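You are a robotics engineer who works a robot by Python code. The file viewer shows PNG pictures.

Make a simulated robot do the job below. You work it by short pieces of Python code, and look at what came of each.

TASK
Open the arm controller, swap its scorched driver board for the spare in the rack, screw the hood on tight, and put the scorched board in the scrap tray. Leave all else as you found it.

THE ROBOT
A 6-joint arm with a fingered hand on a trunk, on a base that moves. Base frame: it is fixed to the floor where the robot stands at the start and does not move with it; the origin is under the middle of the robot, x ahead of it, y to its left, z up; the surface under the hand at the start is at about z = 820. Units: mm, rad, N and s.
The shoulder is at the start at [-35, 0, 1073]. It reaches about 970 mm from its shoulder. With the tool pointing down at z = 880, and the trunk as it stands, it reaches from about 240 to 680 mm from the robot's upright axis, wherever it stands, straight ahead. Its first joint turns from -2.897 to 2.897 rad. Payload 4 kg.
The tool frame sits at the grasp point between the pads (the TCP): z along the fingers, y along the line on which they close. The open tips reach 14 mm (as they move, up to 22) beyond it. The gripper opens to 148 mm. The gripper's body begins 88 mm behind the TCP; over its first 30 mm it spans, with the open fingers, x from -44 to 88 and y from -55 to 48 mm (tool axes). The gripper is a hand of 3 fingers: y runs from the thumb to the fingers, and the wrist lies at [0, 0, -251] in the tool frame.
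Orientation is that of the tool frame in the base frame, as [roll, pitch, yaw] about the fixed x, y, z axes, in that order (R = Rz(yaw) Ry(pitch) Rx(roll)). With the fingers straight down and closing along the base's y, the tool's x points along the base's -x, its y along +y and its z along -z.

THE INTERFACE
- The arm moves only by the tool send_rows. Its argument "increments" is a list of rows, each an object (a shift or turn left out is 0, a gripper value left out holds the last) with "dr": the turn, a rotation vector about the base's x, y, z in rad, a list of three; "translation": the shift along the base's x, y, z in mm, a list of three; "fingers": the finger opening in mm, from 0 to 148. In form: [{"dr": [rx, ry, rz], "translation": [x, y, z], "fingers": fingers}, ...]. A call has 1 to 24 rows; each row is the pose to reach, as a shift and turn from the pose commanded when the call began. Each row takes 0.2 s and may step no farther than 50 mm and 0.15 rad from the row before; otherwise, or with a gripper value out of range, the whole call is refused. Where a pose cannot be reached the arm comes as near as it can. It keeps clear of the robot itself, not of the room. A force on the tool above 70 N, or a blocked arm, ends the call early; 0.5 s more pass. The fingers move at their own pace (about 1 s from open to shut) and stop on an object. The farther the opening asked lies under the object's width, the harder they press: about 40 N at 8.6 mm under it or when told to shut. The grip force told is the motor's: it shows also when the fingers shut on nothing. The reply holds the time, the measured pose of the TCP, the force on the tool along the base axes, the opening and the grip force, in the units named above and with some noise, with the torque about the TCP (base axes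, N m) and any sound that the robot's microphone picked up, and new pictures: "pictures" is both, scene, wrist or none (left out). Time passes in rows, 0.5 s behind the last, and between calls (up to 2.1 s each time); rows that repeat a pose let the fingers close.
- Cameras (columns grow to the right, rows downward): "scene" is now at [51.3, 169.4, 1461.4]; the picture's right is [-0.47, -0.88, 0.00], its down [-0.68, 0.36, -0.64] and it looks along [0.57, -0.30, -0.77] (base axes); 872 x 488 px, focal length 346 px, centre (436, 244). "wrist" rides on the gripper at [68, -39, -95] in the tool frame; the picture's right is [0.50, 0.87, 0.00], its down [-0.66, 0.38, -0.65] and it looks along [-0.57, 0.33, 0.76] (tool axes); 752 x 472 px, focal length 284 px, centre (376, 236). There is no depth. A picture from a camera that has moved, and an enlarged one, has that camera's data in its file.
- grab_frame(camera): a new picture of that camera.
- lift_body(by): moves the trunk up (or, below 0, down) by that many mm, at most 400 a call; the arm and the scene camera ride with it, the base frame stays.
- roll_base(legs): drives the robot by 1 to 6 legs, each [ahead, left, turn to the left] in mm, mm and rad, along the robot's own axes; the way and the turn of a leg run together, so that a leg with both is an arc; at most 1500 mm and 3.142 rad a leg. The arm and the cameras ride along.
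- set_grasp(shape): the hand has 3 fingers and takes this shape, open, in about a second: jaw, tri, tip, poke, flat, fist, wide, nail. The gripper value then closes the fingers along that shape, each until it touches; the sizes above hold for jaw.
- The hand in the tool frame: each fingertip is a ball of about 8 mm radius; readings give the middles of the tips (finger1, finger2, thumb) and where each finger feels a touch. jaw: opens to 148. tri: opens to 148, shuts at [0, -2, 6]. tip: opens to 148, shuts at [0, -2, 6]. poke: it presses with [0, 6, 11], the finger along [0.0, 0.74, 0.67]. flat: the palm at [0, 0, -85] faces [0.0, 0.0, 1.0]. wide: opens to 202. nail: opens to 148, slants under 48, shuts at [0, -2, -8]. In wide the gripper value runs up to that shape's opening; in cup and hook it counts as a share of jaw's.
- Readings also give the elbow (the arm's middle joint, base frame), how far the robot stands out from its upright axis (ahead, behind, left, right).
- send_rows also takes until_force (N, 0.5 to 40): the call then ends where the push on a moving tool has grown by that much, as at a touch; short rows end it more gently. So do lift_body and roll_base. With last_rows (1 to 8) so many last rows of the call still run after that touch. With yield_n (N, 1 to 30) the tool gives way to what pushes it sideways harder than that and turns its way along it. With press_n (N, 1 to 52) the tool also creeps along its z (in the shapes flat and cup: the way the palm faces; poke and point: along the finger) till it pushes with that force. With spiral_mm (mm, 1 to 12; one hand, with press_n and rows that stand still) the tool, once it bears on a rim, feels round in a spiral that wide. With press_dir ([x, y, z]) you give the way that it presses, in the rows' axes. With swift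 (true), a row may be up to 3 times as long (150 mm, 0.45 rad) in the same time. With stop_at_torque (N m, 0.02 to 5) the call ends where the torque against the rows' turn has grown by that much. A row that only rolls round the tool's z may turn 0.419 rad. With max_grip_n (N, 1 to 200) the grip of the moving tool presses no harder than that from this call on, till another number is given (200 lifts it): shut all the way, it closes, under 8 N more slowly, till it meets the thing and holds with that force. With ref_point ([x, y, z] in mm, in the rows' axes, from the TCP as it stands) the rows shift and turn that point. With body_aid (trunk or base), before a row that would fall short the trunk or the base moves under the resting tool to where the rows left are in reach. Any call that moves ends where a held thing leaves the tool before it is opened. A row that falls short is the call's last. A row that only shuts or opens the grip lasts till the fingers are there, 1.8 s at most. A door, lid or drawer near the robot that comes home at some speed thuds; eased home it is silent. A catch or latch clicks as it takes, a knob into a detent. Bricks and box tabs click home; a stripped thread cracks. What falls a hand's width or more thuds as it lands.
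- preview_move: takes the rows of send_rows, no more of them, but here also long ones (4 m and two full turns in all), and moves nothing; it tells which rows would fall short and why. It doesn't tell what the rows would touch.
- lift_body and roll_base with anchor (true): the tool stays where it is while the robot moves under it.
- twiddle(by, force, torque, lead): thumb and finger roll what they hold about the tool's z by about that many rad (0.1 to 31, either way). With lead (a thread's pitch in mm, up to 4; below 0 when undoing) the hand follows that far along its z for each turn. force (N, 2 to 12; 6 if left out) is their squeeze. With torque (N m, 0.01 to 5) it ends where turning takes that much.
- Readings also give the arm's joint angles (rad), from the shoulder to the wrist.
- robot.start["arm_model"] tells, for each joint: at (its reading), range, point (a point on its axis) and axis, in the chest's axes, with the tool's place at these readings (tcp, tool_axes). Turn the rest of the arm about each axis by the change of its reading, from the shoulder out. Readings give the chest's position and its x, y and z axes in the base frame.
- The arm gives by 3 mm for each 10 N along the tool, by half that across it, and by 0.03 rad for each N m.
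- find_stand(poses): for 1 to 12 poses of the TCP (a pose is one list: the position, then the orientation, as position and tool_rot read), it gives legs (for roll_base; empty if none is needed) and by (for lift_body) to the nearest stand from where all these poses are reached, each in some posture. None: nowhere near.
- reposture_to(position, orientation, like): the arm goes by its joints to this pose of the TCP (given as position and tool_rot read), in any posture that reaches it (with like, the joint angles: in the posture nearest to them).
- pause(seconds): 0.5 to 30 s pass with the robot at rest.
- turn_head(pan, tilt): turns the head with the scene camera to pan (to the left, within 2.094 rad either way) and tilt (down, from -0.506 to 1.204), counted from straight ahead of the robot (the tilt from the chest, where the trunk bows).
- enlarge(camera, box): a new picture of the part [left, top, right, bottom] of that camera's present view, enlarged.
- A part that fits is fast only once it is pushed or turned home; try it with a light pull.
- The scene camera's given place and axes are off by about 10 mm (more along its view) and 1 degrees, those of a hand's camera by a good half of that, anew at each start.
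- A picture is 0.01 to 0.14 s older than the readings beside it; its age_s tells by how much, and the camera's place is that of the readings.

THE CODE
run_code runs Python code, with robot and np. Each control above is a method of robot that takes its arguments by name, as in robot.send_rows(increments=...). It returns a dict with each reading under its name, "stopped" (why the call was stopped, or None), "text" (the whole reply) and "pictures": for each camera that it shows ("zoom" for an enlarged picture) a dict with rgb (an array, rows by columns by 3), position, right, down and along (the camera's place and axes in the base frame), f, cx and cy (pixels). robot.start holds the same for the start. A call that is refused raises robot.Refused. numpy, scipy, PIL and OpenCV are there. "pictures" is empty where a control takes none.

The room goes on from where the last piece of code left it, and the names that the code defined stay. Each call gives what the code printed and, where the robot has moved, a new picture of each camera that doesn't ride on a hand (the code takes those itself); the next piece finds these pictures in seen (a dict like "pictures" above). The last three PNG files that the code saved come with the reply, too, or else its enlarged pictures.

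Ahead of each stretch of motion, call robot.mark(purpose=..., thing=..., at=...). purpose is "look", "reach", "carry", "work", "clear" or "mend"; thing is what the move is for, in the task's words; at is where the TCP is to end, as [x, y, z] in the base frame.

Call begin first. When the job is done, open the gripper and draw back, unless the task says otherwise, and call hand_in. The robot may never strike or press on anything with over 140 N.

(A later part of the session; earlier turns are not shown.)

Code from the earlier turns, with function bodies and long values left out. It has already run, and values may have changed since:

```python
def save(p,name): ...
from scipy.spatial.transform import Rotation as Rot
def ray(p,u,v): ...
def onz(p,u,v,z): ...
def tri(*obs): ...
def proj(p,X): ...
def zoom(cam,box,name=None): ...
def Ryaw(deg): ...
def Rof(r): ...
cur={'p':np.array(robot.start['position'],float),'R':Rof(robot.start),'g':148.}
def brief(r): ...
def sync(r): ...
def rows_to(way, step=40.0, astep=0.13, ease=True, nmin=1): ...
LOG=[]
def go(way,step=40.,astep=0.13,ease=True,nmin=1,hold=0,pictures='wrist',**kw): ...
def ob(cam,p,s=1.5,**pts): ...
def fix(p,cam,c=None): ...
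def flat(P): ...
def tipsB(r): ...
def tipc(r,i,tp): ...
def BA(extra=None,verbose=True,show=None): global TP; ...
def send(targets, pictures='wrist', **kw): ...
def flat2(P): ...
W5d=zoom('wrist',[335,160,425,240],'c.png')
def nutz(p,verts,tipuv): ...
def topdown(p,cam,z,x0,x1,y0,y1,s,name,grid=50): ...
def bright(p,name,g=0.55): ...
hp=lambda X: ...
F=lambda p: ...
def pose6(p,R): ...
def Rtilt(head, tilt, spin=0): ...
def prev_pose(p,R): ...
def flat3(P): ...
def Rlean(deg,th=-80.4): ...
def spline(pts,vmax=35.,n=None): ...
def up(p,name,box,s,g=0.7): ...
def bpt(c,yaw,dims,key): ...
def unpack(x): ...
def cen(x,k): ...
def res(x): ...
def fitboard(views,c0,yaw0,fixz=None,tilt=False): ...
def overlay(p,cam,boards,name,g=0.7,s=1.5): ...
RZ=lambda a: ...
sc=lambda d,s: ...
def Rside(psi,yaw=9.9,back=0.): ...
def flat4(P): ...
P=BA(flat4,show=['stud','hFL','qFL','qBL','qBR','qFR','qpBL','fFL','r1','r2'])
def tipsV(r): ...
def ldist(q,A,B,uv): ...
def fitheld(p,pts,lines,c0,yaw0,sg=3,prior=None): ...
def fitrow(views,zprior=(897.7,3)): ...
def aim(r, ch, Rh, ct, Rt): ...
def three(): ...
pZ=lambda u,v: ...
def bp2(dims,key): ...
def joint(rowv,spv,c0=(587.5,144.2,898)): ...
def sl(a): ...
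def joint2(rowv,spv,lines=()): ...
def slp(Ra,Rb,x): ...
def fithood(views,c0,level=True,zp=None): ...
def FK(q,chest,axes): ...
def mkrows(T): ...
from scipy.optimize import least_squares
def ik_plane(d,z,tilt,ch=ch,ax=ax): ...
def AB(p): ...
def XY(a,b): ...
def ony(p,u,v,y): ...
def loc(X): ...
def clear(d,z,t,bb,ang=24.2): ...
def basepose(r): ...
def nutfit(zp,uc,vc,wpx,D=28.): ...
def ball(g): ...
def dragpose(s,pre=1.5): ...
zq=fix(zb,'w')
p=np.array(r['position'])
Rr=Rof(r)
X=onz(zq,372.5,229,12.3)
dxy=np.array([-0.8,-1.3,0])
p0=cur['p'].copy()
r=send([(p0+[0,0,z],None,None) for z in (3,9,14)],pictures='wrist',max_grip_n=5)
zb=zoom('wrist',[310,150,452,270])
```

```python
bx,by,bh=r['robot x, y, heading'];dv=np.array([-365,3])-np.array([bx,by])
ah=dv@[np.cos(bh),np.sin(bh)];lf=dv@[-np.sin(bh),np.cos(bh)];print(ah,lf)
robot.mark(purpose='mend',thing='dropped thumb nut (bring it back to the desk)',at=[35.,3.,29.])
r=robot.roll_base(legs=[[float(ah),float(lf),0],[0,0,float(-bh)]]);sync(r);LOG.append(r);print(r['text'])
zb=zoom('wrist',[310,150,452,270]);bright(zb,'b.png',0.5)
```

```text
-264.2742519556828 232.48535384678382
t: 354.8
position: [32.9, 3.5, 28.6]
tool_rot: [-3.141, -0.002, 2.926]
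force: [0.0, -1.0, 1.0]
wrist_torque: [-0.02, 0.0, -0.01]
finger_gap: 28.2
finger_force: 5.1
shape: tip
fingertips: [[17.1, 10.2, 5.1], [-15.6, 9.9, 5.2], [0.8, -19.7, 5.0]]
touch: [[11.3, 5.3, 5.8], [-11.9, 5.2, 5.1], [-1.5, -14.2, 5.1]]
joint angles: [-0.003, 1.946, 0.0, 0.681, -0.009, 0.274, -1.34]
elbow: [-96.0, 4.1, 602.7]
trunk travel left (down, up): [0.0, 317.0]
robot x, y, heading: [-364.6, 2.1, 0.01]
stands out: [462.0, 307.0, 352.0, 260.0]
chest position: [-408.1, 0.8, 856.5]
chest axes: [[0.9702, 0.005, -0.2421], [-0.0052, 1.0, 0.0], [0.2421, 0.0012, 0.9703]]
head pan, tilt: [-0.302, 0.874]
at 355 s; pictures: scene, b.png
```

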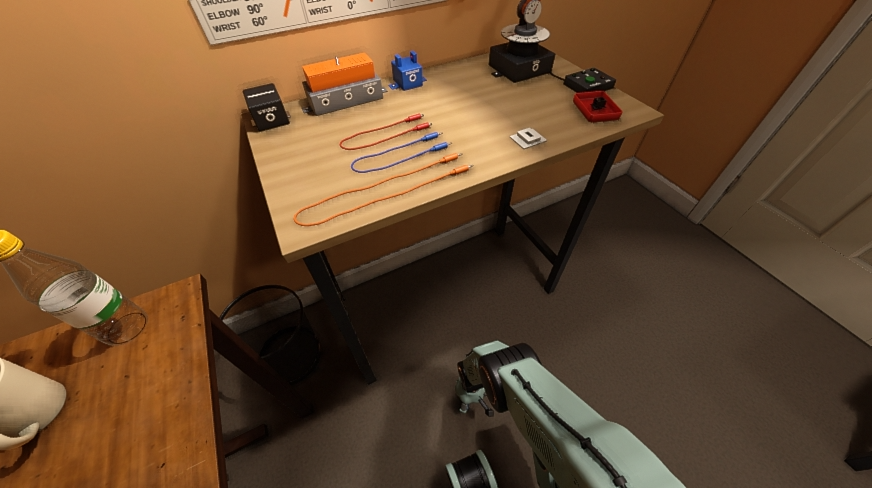

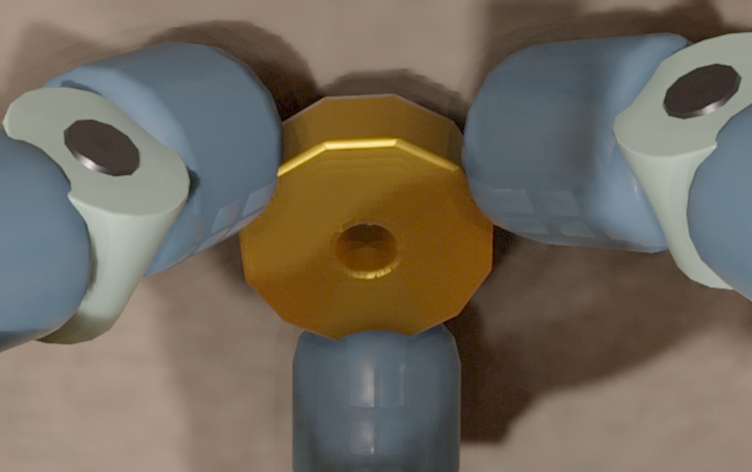

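```python
robot.mark(purpose='carry',thing='thumb nut (up to desk height)',at=[45.,20.,1000.])
r=robot.lift_body(by=225);sync(r);LOG.append(r);print(r['text'])
p0=cur['p'].copy();R0_=cur['R'].copy();pT=np.array([45.,20.,1000.]);RT=Ryaw(66)
pts,a=spline([p0,p0+(pT-p0)*.5+[8,0,0],pT],vmax=44)
T=[(q,slp(R0_,RT,x),None) for q,x in zip(pts,a)]
print(len(T),robot.preview_move(increments=mkrows(T))['text'])
zb=zoom('wrist',[310,150,452,270]);bright(zb,'b.png',0.5)
```

```text
t: 356.8
position: [31.8, 4.3, 146.4]
tool_rot: [-3.14, -0.002, 2.927]
force: [-0.8, 0.2, -1.2]
wrist_torque: [0.03, -0.02, -0.02]
finger_gap: 28.1
finger_force: 4.5
shape: tip
fingertips: [[15.9, 10.1, 4.4], [-17.6, 9.8, 5.5], [0.8, -19.7, 5.0]]
touch: [[12.1, 6.5, 4.7], [-11.8, 5.0, 5.3], [-1.5, -12.9, 5.1]]
joint angles: [-0.003, 2.049, 0.0, 0.482, -0.007, 0.403, -1.342]
elbow: [-136.6, 3.5, 699.8]
out of reach, approached as far as the arm can: row 1
trunk travel left (down, up): [-117.0, 200.0]
robot x, y, heading: [-364.5, 2.1, 0.01]
stands out: [461.0, 317.0, 353.0, 260.0]
chest position: [-431.9, -0.4, 972.7]
chest axes: [[0.9779, 0.0049, -0.209], [-0.0051, 1.0, 0.0], [0.209, 0.0011, 0.9779]]
head pan, tilt: [-0.302, 0.874]
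22 every row is in reach
fingertips at the last pose, as now bent (base frame): [[30.0, 10.0, 995.0], [44.0, 39.0, 994.0], [64.0, 12.0, 994.0]]
at 357 s; pictures: scene, b.png
```

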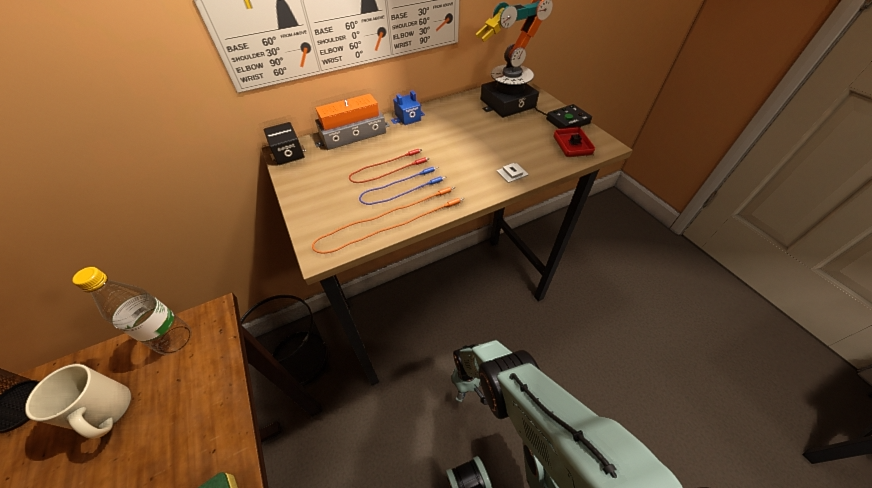

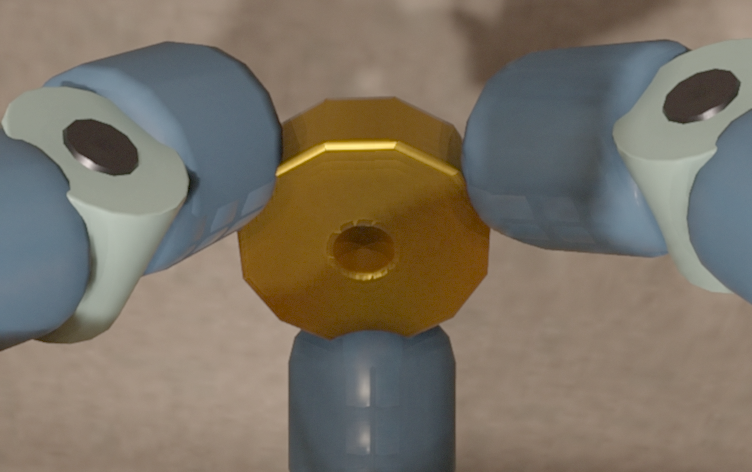

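```python
p0=cur['p'].copy();R0_=cur['R'].copy();pT=np.array([45.,20.,892.]);RT=Ryaw(66)
pts,a=spline([p0,p0+(pT-p0)*.5+[8,0,0],pT],vmax=44)
T=[(q,slp(R0_,RT,x),None) for q,x in zip(pts,a)]
pv=robot.preview_move(increments=mkrows(T))['text'];print(len(T),pv)
if pv.startswith('every'):
    r=send(T,pictures='none',max_grip_n=5);print(r['trunk travel left (down, up)'],r['touch'])
    if not r['stopped']:
        r=robot.lift_body(by=float(r['trunk travel left (down, up)'][1]-92));sync(r);LOG.append(r);print(r['text'])
zb=zoom('wrist',[310,150,452,270]);bright(zb,'b.png',0.5)
```

```text
20 every row is in reach
fingertips at the last pose, as now bent (base frame): [[30.0, 10.0, 887.0], [44.0, 39.0, 886.0], [64.0, 12.0, 886.0]]
{'t': 361.2, 'position': [44.3, 19.1, 890.5], 'tool_rot': [3.14, 0.001, -1.993], 'force': [0.3, 0.4, -1.0], 'wrist_torque': [-0.01, -0.02, -0.01], 'finger_gap': 27.9, 'finger_force': 5.1, 'fingertips': [[16.0, 8.5, 4.7], [-16.2, 8.9, 5.7], [0.4, -20.3, 5.2]], 'stopped': None}
[-117.0, 200.0] [[11.0, 5.5, 5.0], [-11.7, 5.2, 5.5], [-1.0, -15.0, 5.1]]
t: 363.1
position: [45.4, 19.6, 999.0]
tool_rot: [3.14, 0.001, -1.993]
force: [0.5, 0.1, -0.2]
wrist_torque: [-0.01, -0.03, 0.02]
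finger_gap: 27.6
finger_force: 5.0
shape: tip
fingertips: [[17.1, 8.8, 4.9], [-16.2, 8.9, 5.7], [0.4, -20.3, 5.2]]
touch: [[12.6, 4.7, 5.0], [-11.5, 4.8, 4.9], [0.1, -14.5, 4.0]]
joint angles: [-0.042, 0.126, 0.0, 1.894, -0.009, 0.955, -2.669]
elbow: [-259.1, 4.6, 1419.3]
trunk travel left (down, up): [-225.0, 92.0]
robot x, y, heading: [-364.6, 2.1, 0.01]
stands out: [476.0, 303.0, 353.0, 260.0]
chest position: [-432.1, 0.7, 1076.3]
chest axes: [[0.9857, 0.005, -0.1686], [-0.0051, 1.0, 0.0], [0.1686, 0.0009, 0.9857]]
head pan, tilt: [-0.302, 0.874]
at 363 s; pictures: scene, b.png
```

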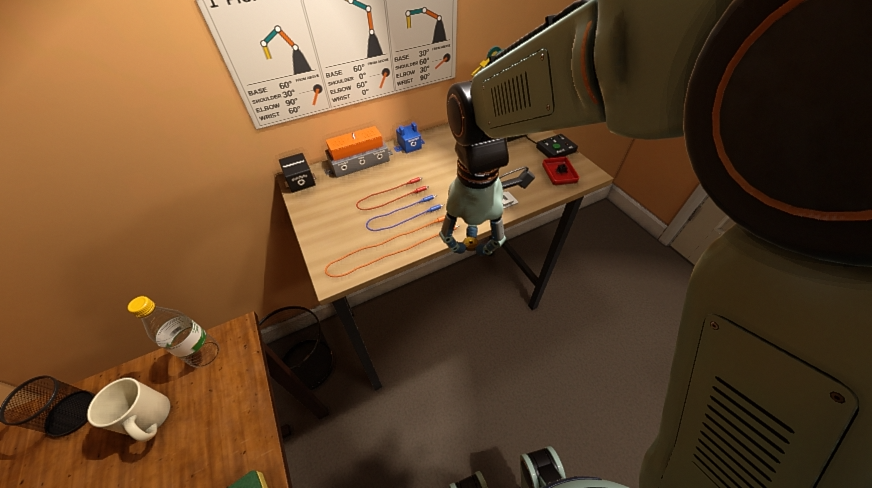

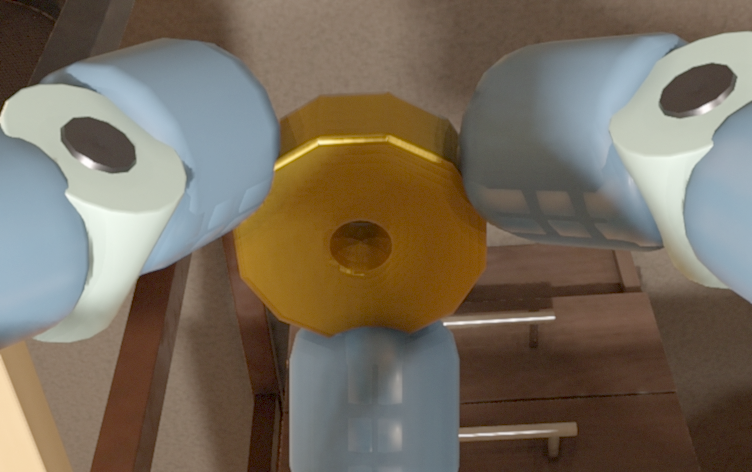

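```python
print(P['stud'])
robot.mark(purpose='carry',thing='thumb nut (to the stud on the hood)',at=[584.3,165.8,960.])
bx,by,bh=r['robot x, y, heading'];dv=np.array([0,0])-np.array([bx,by])
ah=dv@[np.cos(bh),np.sin(bh)];lf=dv@[-np.sin(bh),np.cos(bh)]
r=robot.roll_base(legs=[[float(ah),float(lf),0]]);sync(r);LOG.append(r);print(r['position'],r['robot x, y, heading'],r['stopped'],r.get('touch'))
if not r['stopped']:
    p0=cur['p'].copy();R0_=cur['R'].copy();pT=np.array([583.5,165.6,961.]);RT=Ryaw(60)
    pts,a=spline([p0,[530,130,990],[575,161,972],pT],vmax=36)
    T=[(q,slp(R0_,RT,x),None) for q,x in zip(pts,a)]
    r=send(T,pictures='both',max_grip_n=5);print(r['text'])
    bright(r['pictures']['wrist'],'w.png',.7)
    zb=zoom('wrist',[290,100,472,270]);bright(zb,'b.png',0.7)
    u,v=proj(fix(r['pictures']['scene'],'s'),[584,166,935]);zs=zoom('scene',[u-70,v-45,u+70,v+35]);bright(zs,'c.png',.7)
```

```text
[584.53747101 166.44035653 920.57436607]
[409.6, 16.7, 998.9] [-0.0, -4.4, 0.005] None [[12.0, 4.7, 5.4], [-11.4, 4.9, 4.3], [-0.4, -15.1, 5.0]]
{'t': 367.9, 'position': [584.9, 167.1, 961.5], 'tool_rot': [3.141, 0.004, -2.092], 'force': [-0.3, 0.0, 0.2], 'wrist_torque': [0.0, -0.01, -0.01], 'finger_gap': 27.5, 'finger_force': 4.2, 'fingertips': [[17.1, 8.8, 4.9], [-16.2, 8.9, 5.7], [0.4, -20.3, 5.2]], 'stopped': None}
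t: 367.9
position: [584.9, 167.1, 961.5]
tool_rot: [3.141, 0.004, -2.092]
force: [-0.3, 0.0, 0.2]
wrist_torque: [0.0, -0.01, -0.01]
finger_gap: 27.5
finger_force: 4.2
shape: tip
fingertips: [[17.1, 8.8, 4.9], [-16.2, 8.9, 5.7], [0.4, -20.3, 5.2]]
touch: [[11.2, 4.3, 4.5], [-12.0, 4.9, 5.1], [-0.4, -15.1, 5.0]]
joint angles: [-0.272, 0.682, 0.0, 1.065, -0.045, 1.227, -2.33]
elbow: [259.1, 70.4, 1292.8]
joints allow a turn about the tool's z of: [5.236, -0.698]
trunk travel left (down, up): [-224.0, 93.0]
robot x, y, heading: [0.4, -4.4, 0.005]
stands out: [649.0, 303.0, 353.0, 260.0]
chest position: [-67.6, -4.1, 1077.0]
chest axes: [[0.9856, 0.0065, -0.1691], [-0.0066, 1.0, 0.0], [0.1691, 0.0012, 0.9856]]
head pan, tilt: [-0.302, 0.874]
at 368 s; pictures: scene, w.png, b.png, c.png
```

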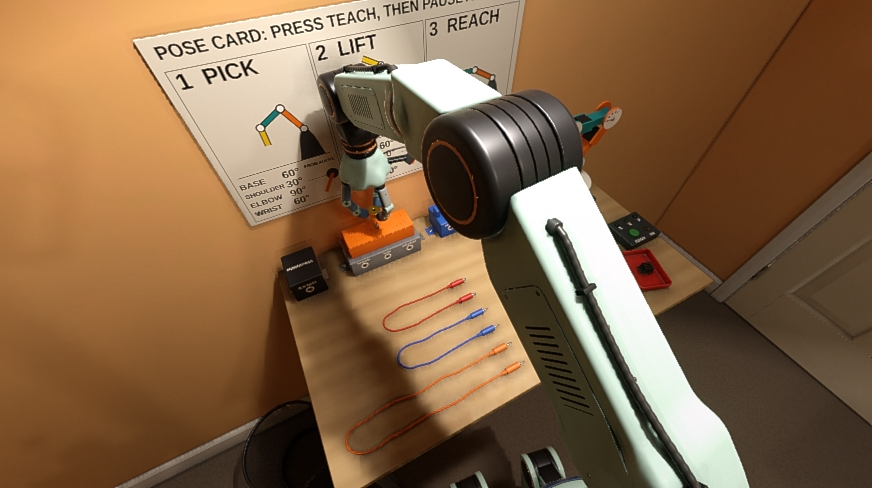

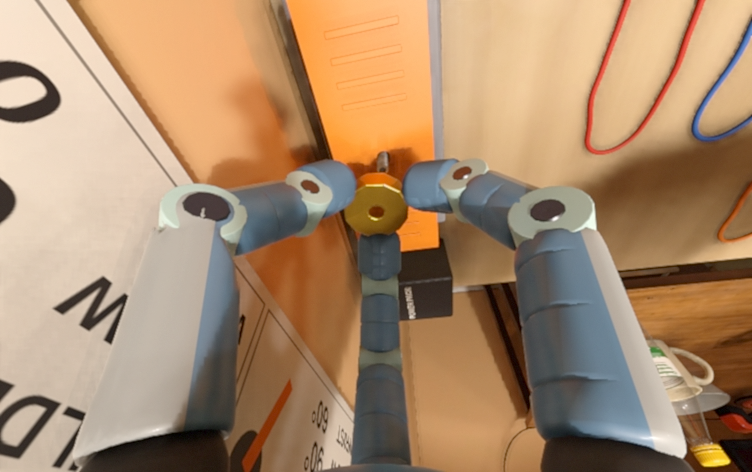

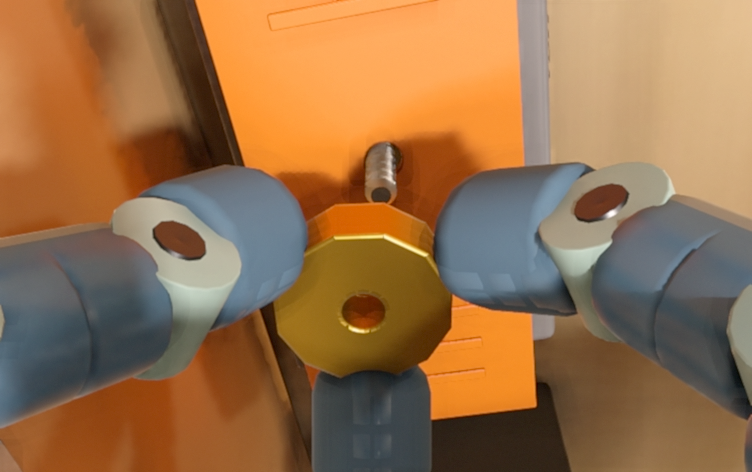

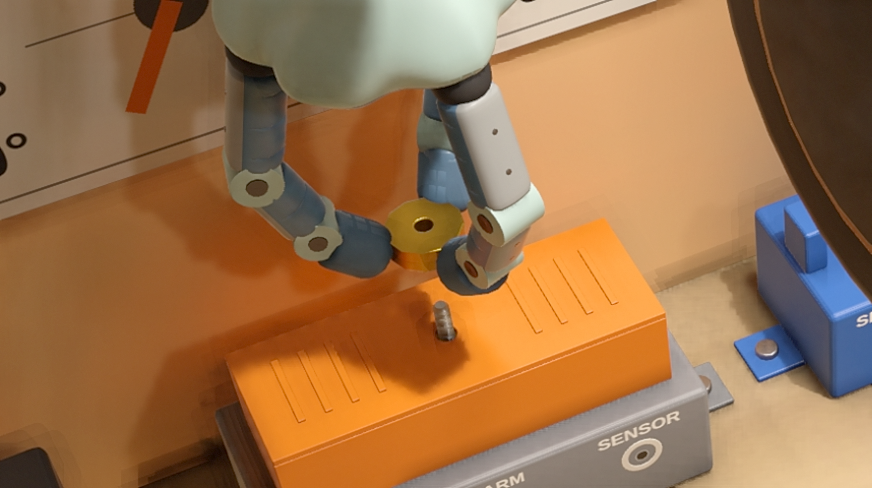

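```python
Zw=zoom('wrist',[320,145,440,240]);im=up(Zw,'a.png',[150,0,600,472],2,0.7)
Zs=zoom('scene',[u-30,v-20,u+30,v+18]);bright(Zs,'c.png',.7)
print(Zw['f'],Zs['f'],Zw['rgb'].shape)
Zw_up=im
```

```text
1410.9 4447.5 (472, 752, 3)
at 368 s; pictures: a.png, c.png
```

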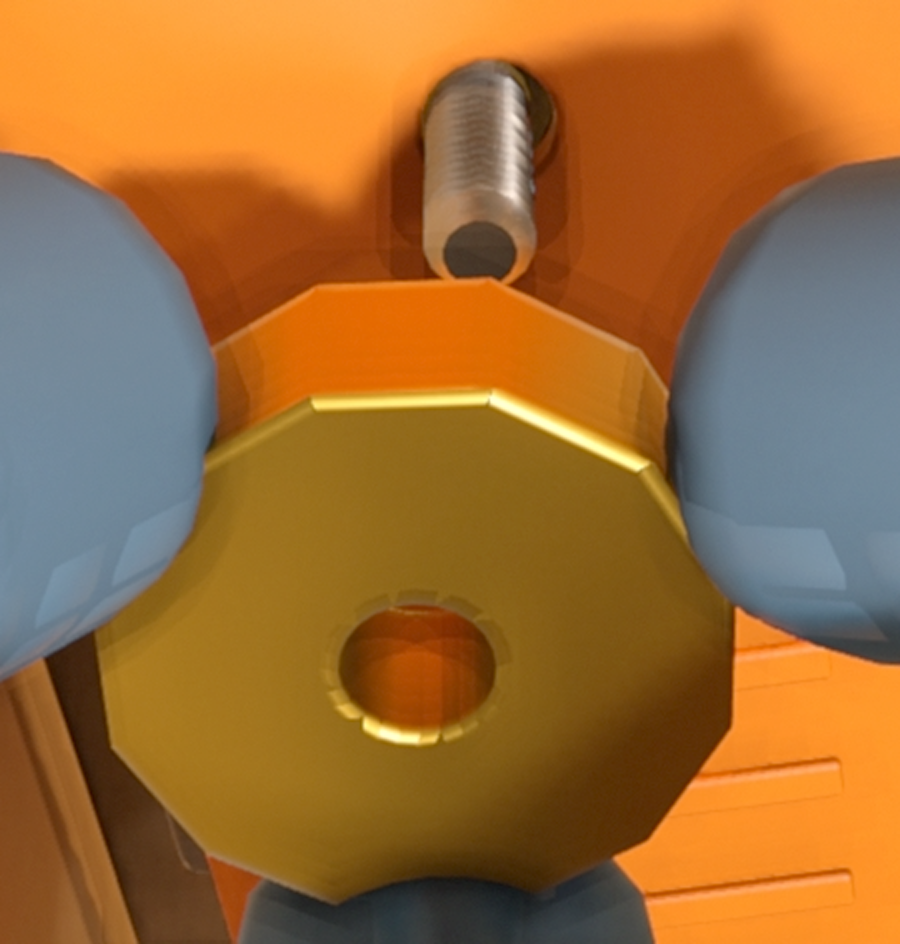

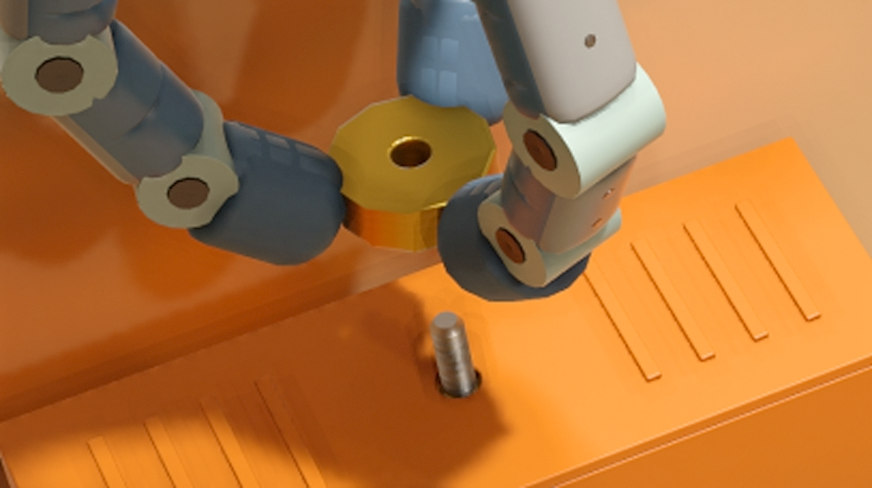

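```python
qw=fix(Zw_up,'w');qs=fix(Zs,'s');p=np.array(r['position']);Rr=Rof(r)
def fitnut(q,top,bot,hole,c0,ph0,sg,R=14.,h=None):
    def model(x):
        Rn=Rot.from_rotvec([x[3],x[4],0]).as_matrix();c=x[:3];hh=x[6] if h is None else h
        out=[proj(q,c+Rn@[R*np.cos(x[5]+sg*k*np.pi/6),R*np.sin(x[5]+sg*k*np.pi/6),-0.3])-uv for k,uv in top.items()]
        out+=[proj(q,c+Rn@[R*np.cos(x[5]+sg*k*np.pi/6),R*np.sin(x[5]+sg*k*np.pi/6),-hh])-uv for k,uv in bot.items()]
        if hole is not None: out.append(proj(q,c)-hole)
        return np.r_[np.ravel(out),0.01*(x[6]-9)]
    s=least_squares(model,np.r_[c0,0,0,ph0,9]);x=s.x
    n=Rot.from_rotvec([x[3],x[4],0]).as_matrix()[:,2]
    return x[:3],n,np.degrees(x[5]),x[6],np.sqrt(np.mean(s.fun**2))
top={0:(311,400),1:(491,393),2:(647,464),4:(732,725),5:(647,842),8:(205,855),9:(113,747)}
bot={0:(316,285),1:(492,278),2:(640,350)}
c0=onz(qw,418,668,959.5);a0=onz(qw,311,400,959.5)-c0;a1=onz(qw,491,393,959.5)-c0;sg=np.sign(np.cross(a0,a1)[2])
c,n,ph,hh,e=fitnut(qw,top,bot,np.array((418,668)),c0,np.arctan2(a0[1],a0[0]),sg)
print('nut top',c.round(2),'n',n.round(3),ph,hh,e,'tool',(Rr.T@(c-p)).round(2),(Rr.T@n).round(3))
print('stud by wrist',[onz(qw,480,251,z).round(1) for z in (920,921,922)],'base of the stud',onz(qw,488,122,906.8).round(1))
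print('tri nut',tri((qw,418,668),(qs,410,152)),'tri stud',tri((qw,480,251),(qs,446,320)))
```

```text
nut top [586.87 167.99 958.39] n [-0.002 -0.01   1.   ] -72.46932052987935 9.355002489049552 1.9728147174104784 tool [-1.74 -1.27  3.12] [ 0.005 -0.003 -1.   ]
stud by wrist [array([583.9, 169. , 920. ]), array([583.9, 168.4, 921. ]), array([584. , 167.9, 922. ])] base of the stud [583.4 168.2 906.8]
tri nut (array([586.6, 167. , 958.7]), [0.4, 0.4]) tri stud (array([583.7, 167.5, 921.6]), [0.6, 0.6])
at 368 s; pictures: none, as the robot has not moved
```

```python
c_t=Rr.T@(c-p);ST=np.array([583.9,168.4])
want=np.r_[ST-(c-p)[:2],941.];print(want,cur['p'],p)
dxy=np.r_[want[:2]-p[:2],0];p0=cur['p'].copy();dz=941-p[2]
robot.mark(purpose='carry',thing='thumb nut (onto the stud)',at=[float(want[0]),float(want[1]),927.])
T=[(p0+dxy*x+[0,0,dz*z],None,None) for x,z in ((.6,.2),(1,.55),(1,.85),(1,1))]
r=send(T,pictures='both',max_grip_n=5)
Zw=zoom('wrist',[320,145,440,240]);Zw_up=up(Zw,'a.png',[150,0,600,472],2,0.7)
Zs=zoom('scene',[u-30,v-20,u+30,v+18]);bright(Zs,'c.png',.7)
```

```text
[581.92760109 167.50756545 941.        ] [583.5 165.6 961. ] [584.9 167.1 961.5]
{'t': 369.0, 'position': [580.7, 168.4, 940.1], 'tool_rot': [3.141, 0.004, -2.092], 'force': [-0.6, 0.0, -0.7], 'wrist_torque': [-0.04, -0.01, 0.01], 'finger_gap': 27.5, 'finger_force': 4.9, 'fingertips': [[17.1, 8.8, 4.9], [-16.2, 8.9, 5.7], [0.4, -20.3, 5.2]], 'stopped': None}
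at 369 s; pictures: scene, a.png, c.png
```

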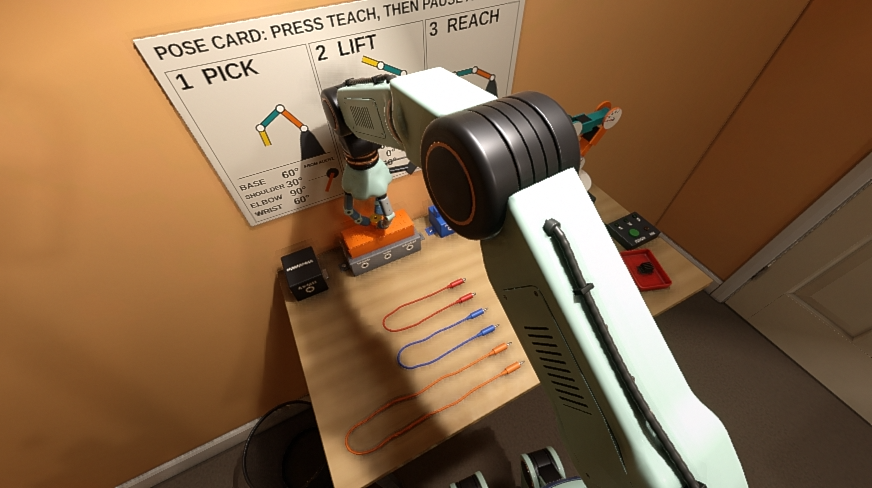

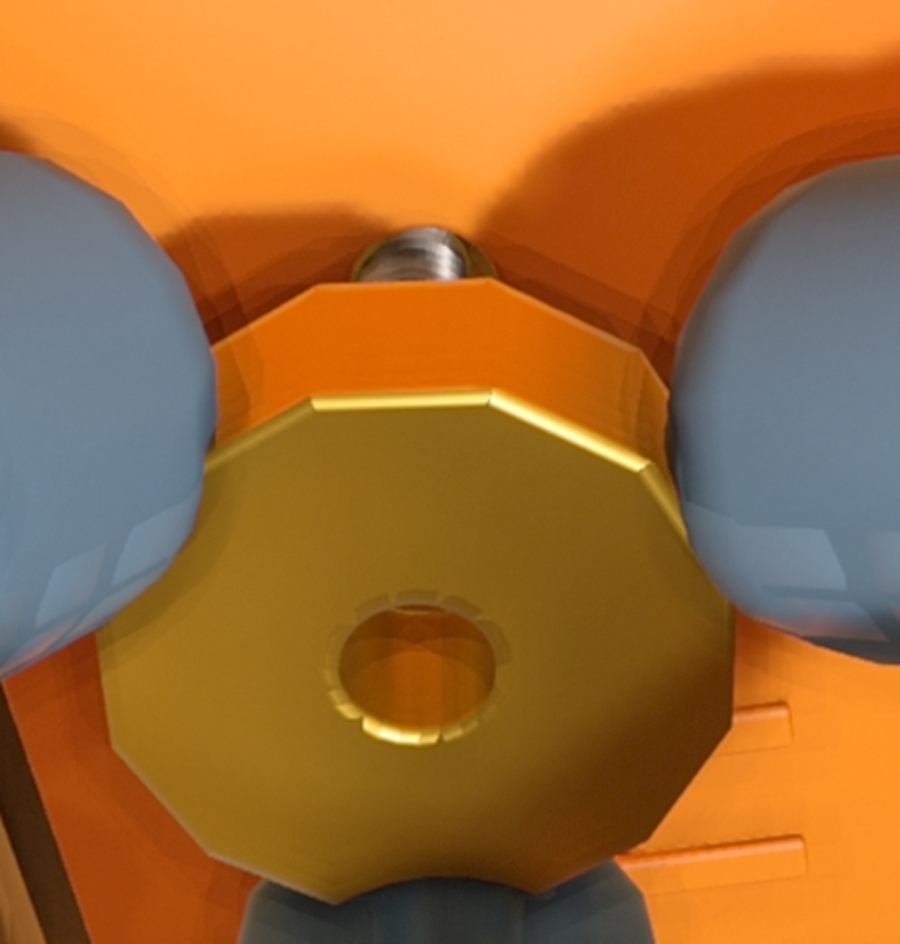

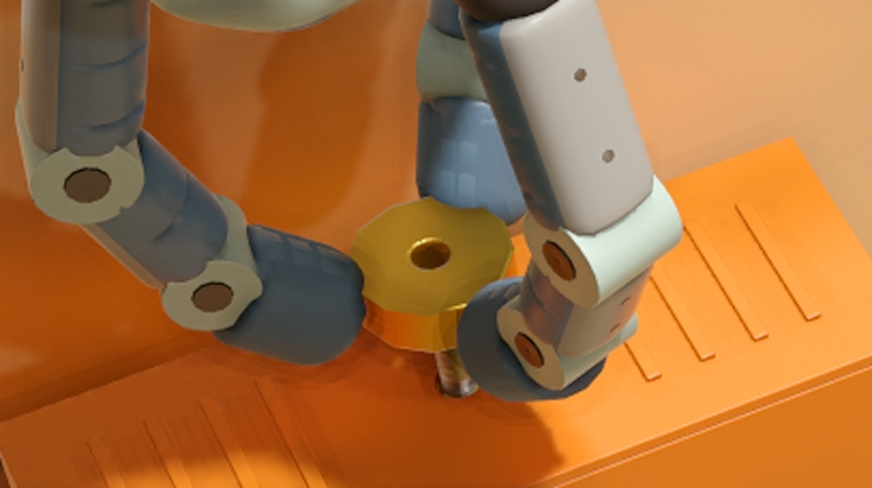

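```python
qw2=fix(Zw_up,'w');qs2=fix(Zs,'s');p2=np.array(r['position']);R2=Rof(r)
c2,n2,ph2,hh2,e=fitnut(qw2,top,bot,np.array((418,668)),c+p2-p,np.radians(ph),sg)
h1=onz(qw,490,59,906.8);h2=onz(qw2,427,227,906.8);print('hole near edge',h1.round(2),h2.round(2))
st2=ST+(h2-h1)[:2];print('nut',c2.round(2),'stud',st2.round(2),'offset',(st2-c2[:2]).round(2))
s_s=onz(qs2,446,320,921.3);n_s=onz(qs2,430,255,c2[2]+0.3);print('scene: stud',s_s.round(1),'nut',n_s.round(1),(s_s-n_s).round(2))
```

```text
hole near edge [583.36 164.4  906.8 ] [582.82 163.53 906.8 ]
nut [583.04 167.45 938.63] stud [583.37 167.53] offset [0.32 0.08]
scene: stud [583.4 167.1 921.3] nut [581.7 167.3 938.9] [  1.72  -0.24 -17.63]
at 369 s; pictures: none, as the robot has not moved
```

```python
p0=cur['p'].copy();dxy=np.array([0.3,-0.3,0])
T=[(p0+dxy-[0,0,z],None,None) for z in (2,4,6,8,10,12,13.5,15,16)]
r=send(T,pictures='both',max_grip_n=5,until_force=2.5);print(r['text'])
Zw=zoom('wrist',[320,145,440,240]);Zw_up=up(Zw,'a.png',[150,0,600,472],2,0.7)
Zs=zoom('scene',[u-30,v-20,u+30,v+18]);bright(Zs,'c.png',.7)
```

```text
{'t': 371.2, 'position': [582.2, 166.2, 926.2], 'tool_rot': [-3.141, 0.006, -2.092], 'force': [0.6, -0.3, 1.7], 'wrist_torque': [0.04, -0.02, 0.04], 'finger_gap': 28.2, 'finger_force': 4.4, 'fingertips': [[17.1, 9.6, 4.3], [-16.6, 9.0, 5.4], [0.4, -20.3, 5.2]], 'stopped': None}
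t: 371.2
position: [582.2, 166.2, 926.2]
tool_rot: [-3.141, 0.006, -2.092]
force: [0.6, -0.3, 1.7]
wrist_torque: [0.04, -0.02, 0.04]
finger_gap: 28.2
finger_force: 4.4
shape: tip
fingertips: [[17.1, 9.6, 4.3], [-16.6, 9.0, 5.4], [0.4, -20.3, 5.2]]
touch: [[12.5, 4.7, 4.8], [-11.8, 4.6, 5.2], [-1.0, -15.1, 4.6]]
joint angles: [-0.271, 0.705, 0.0, 1.127, -0.047, 1.14, -2.327]
elbow: [262.7, 74.6, 1284.8]
joints allow a turn about the tool's z of: [5.236, -0.698]
trunk travel left (down, up): [-224.0, 93.0]
robot x, y, heading: [0.4, -4.4, 0.005]
stands out: [646.0, 303.0, 352.0, 260.0]
chest position: [-67.8, -4.2, 1077.0]
chest axes: [[0.9856, 0.0065, -0.1689], [-0.0066, 1.0, 0.0], [0.1689, 0.0011, 0.9856]]
head pan, tilt: [-0.302, 0.874]
at 371 s; pictures: scene, a.png, c.png
```

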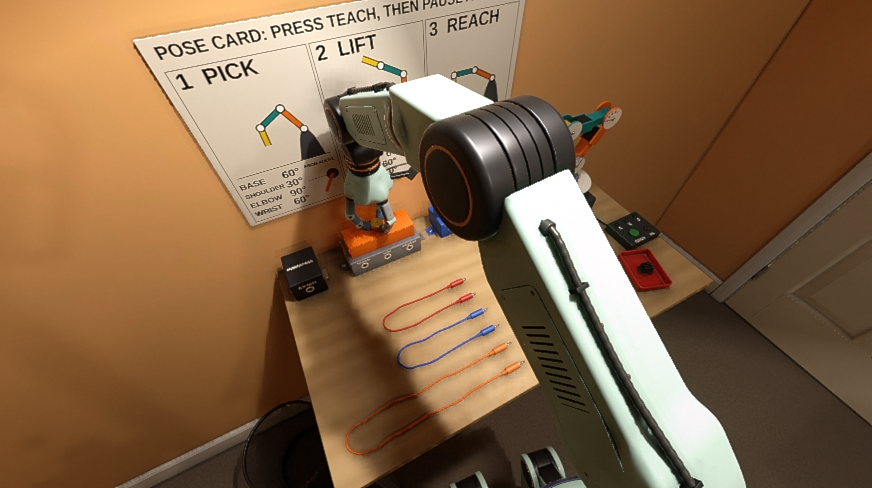

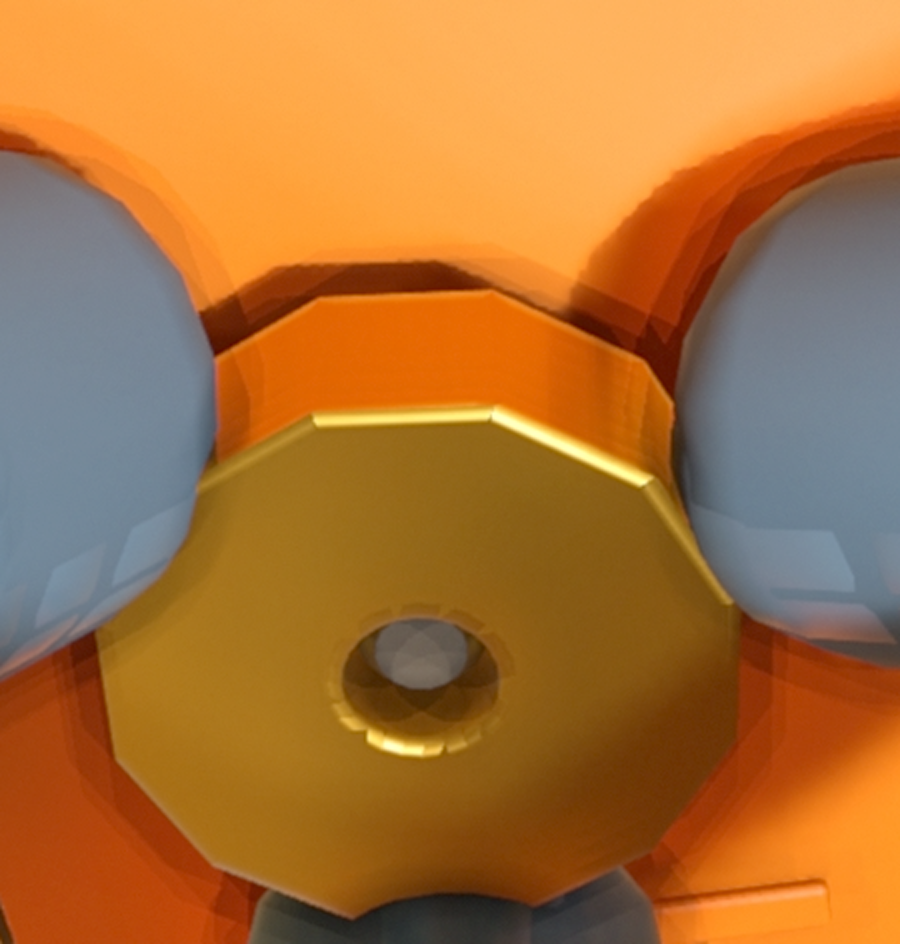

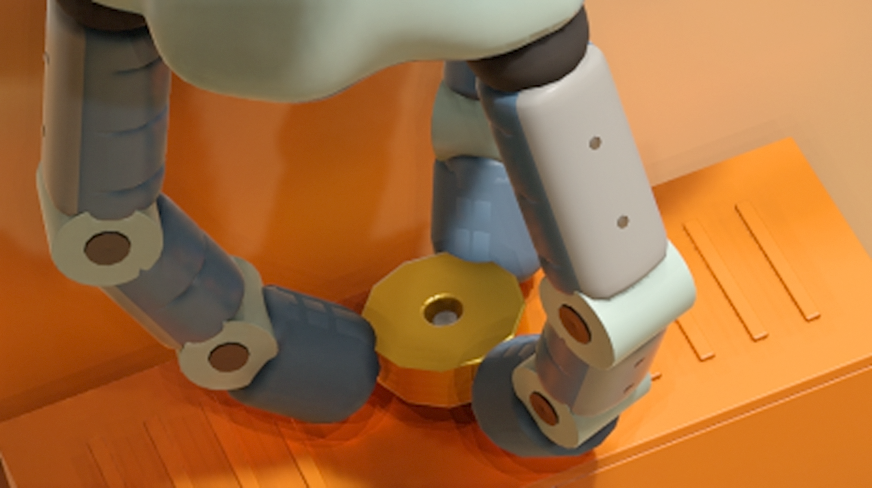

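```python
p3=np.array(r['position']);R3=Rof(r);q3=fix(Zw_up,'w')
top3={0:(314,420),1:(494,411),2:(650,480),4:(738,738),5:(652,856),8:(210,865),9:(117,760)};bot3={0:(320,297),1:(495,290),2:(645,361)}
c3,n3,ph3,hh3,e=fitnut(q3,top3,bot3,np.array((421,681)),c+p3-p,np.radians(ph),sg);print(c3.round(2),n3.round(3),ph3,e,(R3.T@(c3-p3)).round(2))
off=(c3-p3)*[1,1,0]
TH=60.
def turn_rows(th0,th1,axis_off,dz,g=None,vmax=0.40,p0=None,R0_=None):
    p0=cur['p'].copy() if p0 is None else p0;R0_=cur['R'].copy() if R0_ is None else R0_
    tot=np.radians(th1-th0);n=int(np.ceil(abs(tot)/vmax+0.9));w=np.ones(n);w[0]=.55;w[-1]=.55
    a=np.cumsum(w)/w.sum();T=[]
    for x in a:
        Rz=Rot.from_euler('z',tot*x).as_matrix()
        T.append((p0+axis_off-Rz@axis_off+[0,0,dz*x],Rz@R0_,g))
    return T
robot.mark(purpose='work',thing='thumb nut (screw the hood on)',at=[584.,167.,922.])
T=turn_rows(60,-105,off,-0.5,vmax=0.33)
try:
    r=send(T,pictures='both',max_grip_n=5,until_force=4,stop_at_torque=0.2);print(r['text'])
    Zw=zoom('wrist',[320,145,440,240]);Zw_up=up(Zw,'a.png',[150,0,600,472],2,0.7)
    Zs=zoom('scene',[u-45,v-35,u+45,v+18]);bright(Zs,'c.png',.7)
except robot.Refused as e: print('refused',e)
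```

```text
[584.26 166.95 924.29] [0.002 0.005 1.   ] -72.18493685123039 2.438964518141483 [-1.67 -1.41  1.92]
{'t': 373.8, 'position': [585.4, 168.7, 924.6], 'tool_rot': [-3.138, 0.002, 1.538], 'force': [0.6, 0.6, 1.0], 'wrist_torque': [0.04, 0.0, -0.03], 'finger_gap': 27.2, 'finger_force': 4.9, 'fingertips': [[16.1, 10.2, 4.0], [-18.6, 8.5, 4.8], [-0.2, -20.3, 4.7]], 'stopped': "stopped in row 10: the force on the tool changed by as much as was asked; the commanded pose now lies on the row's line, as far along as the tool got"}
t: 373.8
position: [585.4, 168.7, 924.6]
tool_rot: [-3.138, 0.002, 1.538]
force: [0.6, 0.6, 1.0]
wrist_torque: [0.04, 0.0, -0.03]
finger_gap: 27.2
finger_force: 4.9
shape: tip
fingertips: [[16.1, 10.2, 4.0], [-18.6, 8.5, 4.8], [-0.2, -20.3, 4.7]]
touch: [[11.1, 4.8, 4.8], [-13.0, 4.1, 5.8], [-1.3, -14.6, 5.2]]
joint angles: [-0.272, 0.723, 0.0, 1.094, -0.052, 1.164, 0.332]
elbow: [268.1, 77.5, 1276.6]
joints allow a turn about the tool's z of: [2.618, -3.316]
trunk travel left (down, up): [-224.0, 93.0]
robot x, y, heading: [0.4, -4.4, 0.005]
stands out: [639.0, 303.0, 352.0, 260.0]
chest position: [-67.7, -4.2, 1077.0]
chest axes: [[0.9856, 0.0067, -0.169], [-0.0068, 1.0, 0.0001], [0.169, 0.0011, 0.9856]]
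head pan, tilt: [-0.302, 0.874]
stopped in row 10: the force on the tool changed by as much as was asked; the commanded pose now lies on the row's line, as far along as the tool got
at 374 s; pictures: scene, a.png, c.png
```

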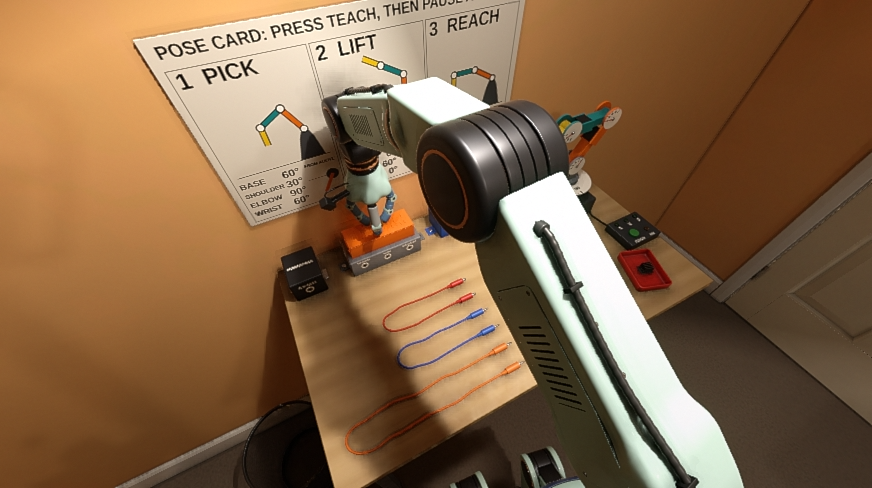

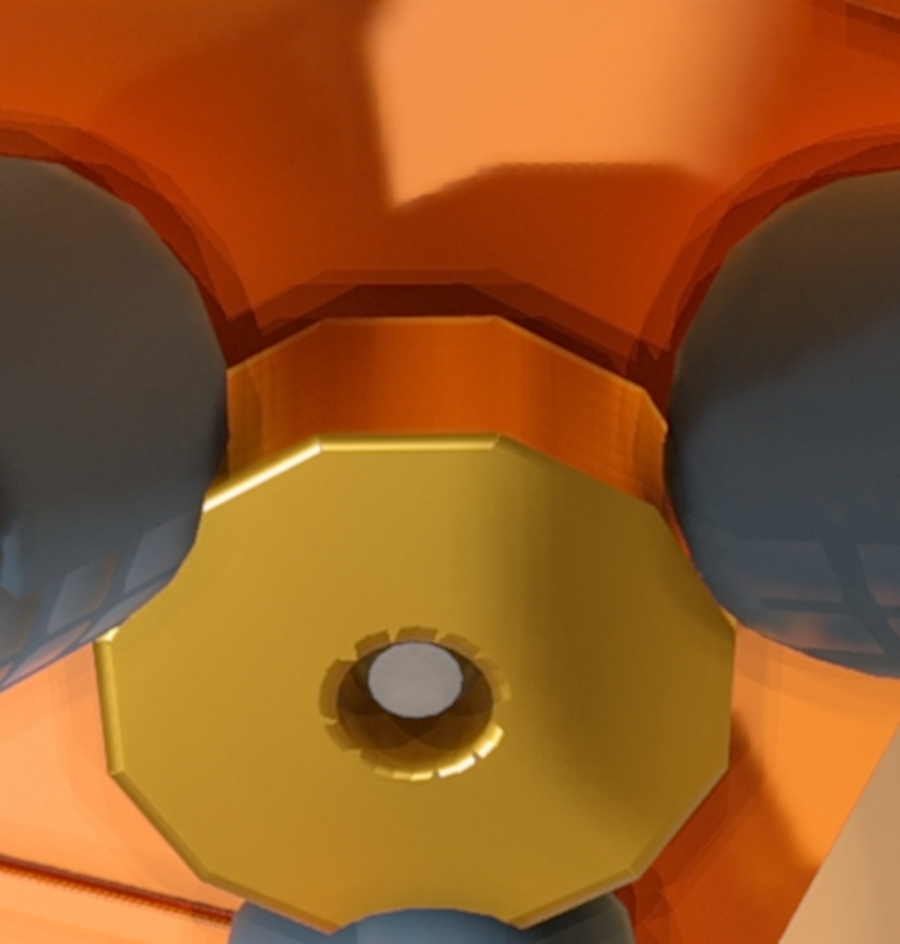

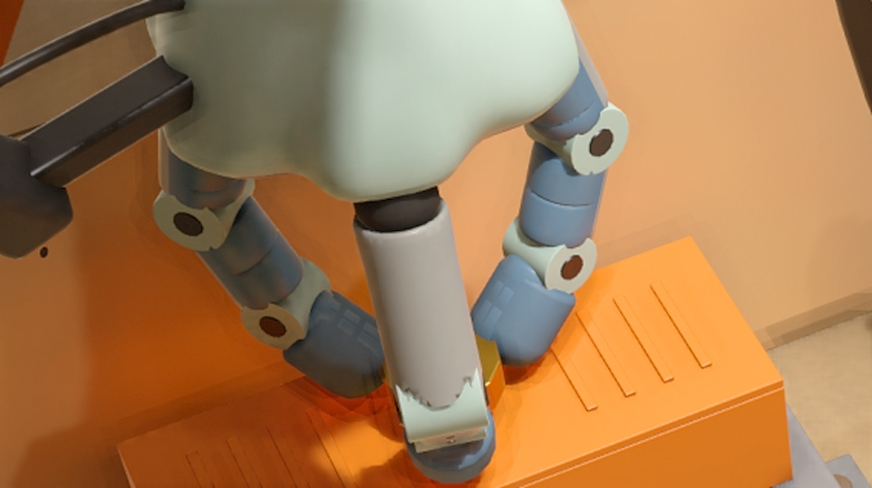

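```python
p4=np.array(r['position']);R4=Rof(r);q4=fix(Zw_up,'w')
top4={0:(320,441),1:(498,439),3:(735,625),4:(728,770),5:(637,880),8:(203,880),9:(109,773),10:(95,640)};bot4={0:(324,320),1:(497,317),2:(640,388)}
c0=onz(q4,415,703,923.5);a0=onz(q4,320,441,923.5)-c0
c4,n4,ph4,hh4,e=fitnut(q4,top4,bot4,np.array((415,703)),c0,np.arctan2(a0[1],a0[0]),sg);print(c4.round(2),n4.round(3),ph4,e,(R4.T@(c4-p4)).round(2))
def tipdepth(q,c,uv):
    o,d=ray(q,*uv);t=np.linalg.norm((c-o)[:2])/np.linalg.norm(d[:2]);return c[2]-(o+d*t)[2]
print('tip below top',tipdepth(q4,c4,(415,679)),'before',tipdepth(q3,c3,(421,654)))
q5=fix(W5d,'w');c5=onz(q5,381,298,919.3);print('as found',tipdepth(q5,c5,(381,315)))
```

```text
[585.15 166.65 922.77] [0.006 0.003 1.   ] 133.87749067940652 2.725238695248204 [-2.05 -0.17  1.83]
tip below top 2.1265277951812322 before 2.434735292102914
as found -2.0040658894195076
at 374 s; pictures: none, as the robot has not moved
```

```python
def theta(r): return (np.degrees(r['tool_rot'][2])%360)-180
def short(r): print('  t',r['t'],'th %.1f'%theta(r),r['position'],r['force'],r['wrist_torque'],r['finger_gap'],r['finger_force'],r['stopped'],r.get('sound'),[l for l in r['text'].split('\n') if 'sound' in l or 'click' in l or 'crack' in l])
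def rel(rows,**kw):
    r=robot.send_rows(increments=rows,**kw);LOG.append(r);sync(r);short(r);return r
def roll_rows(deg,shift,g,vmax=0.40):
    tot=np.radians(deg);n=int(np.ceil(abs(tot)/vmax+0.9));w=np.ones(n);w[0]=.55;w[-1]=.55;a=np.cumsum(w)/w.sum()
    return [{'dr':[0,0,float(tot*x)],'translation':[float(v) for v in np.array(shift)*x],'fingers':float(g)} for x in a]
def back(deg,shift=(0,0,0),g=37):
    return rel([{'fingers':float(g)}]+roll_rows(deg,shift,g),until_force=3.5,max_grip_n=8,pictures='none')
def fwd(deg,dz,grip=8,tq=0.15,vmax=0.40,pictures='wrist'):
    return rel([{'fingers':20.}]+roll_rows(-deg,(0,0,dz),20,vmax),max_grip_n=grip,stop_at_torque=tq,pictures=pictures)
def look():
    global Zw,Zw_up
    Zw=zoom('wrist',[320,145,440,240]);Zw_up=up(Zw,'a.png',[150,0,600,472],2,0.7)
sh=R4@np.array([-1.5,-0.3,0])
r=back(150,(sh[0],sh[1],0.2))
if not r['stopped']:
    r=fwd(165,-0.45);print(r['fingertips'],r.get('touch'))
look()
```

```text
t 376.7 th 58.7 [585.2, 168.2, 924.8] [0.3, -0.3, 0.9] [-0.01, 0.02, 0.01] 36.8 0.1 None None []
  t 379.7 th -106.8 [584.3, 165.3, 923.8] [-2.9, -2.6, -1.0] [0.0, 0.04, 0.04] 26.1 7.6 None None []
[[16.9, 10.8, 4.2], [-17.2, 7.6, 4.9], [0.8, -18.4, 4.8]] [[10.1, 6.3, 5.2], [-11.1, 6.0, 5.1], [-0.3, -13.8, 4.6]]
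at 380 s; pictures: scene, a.png
```

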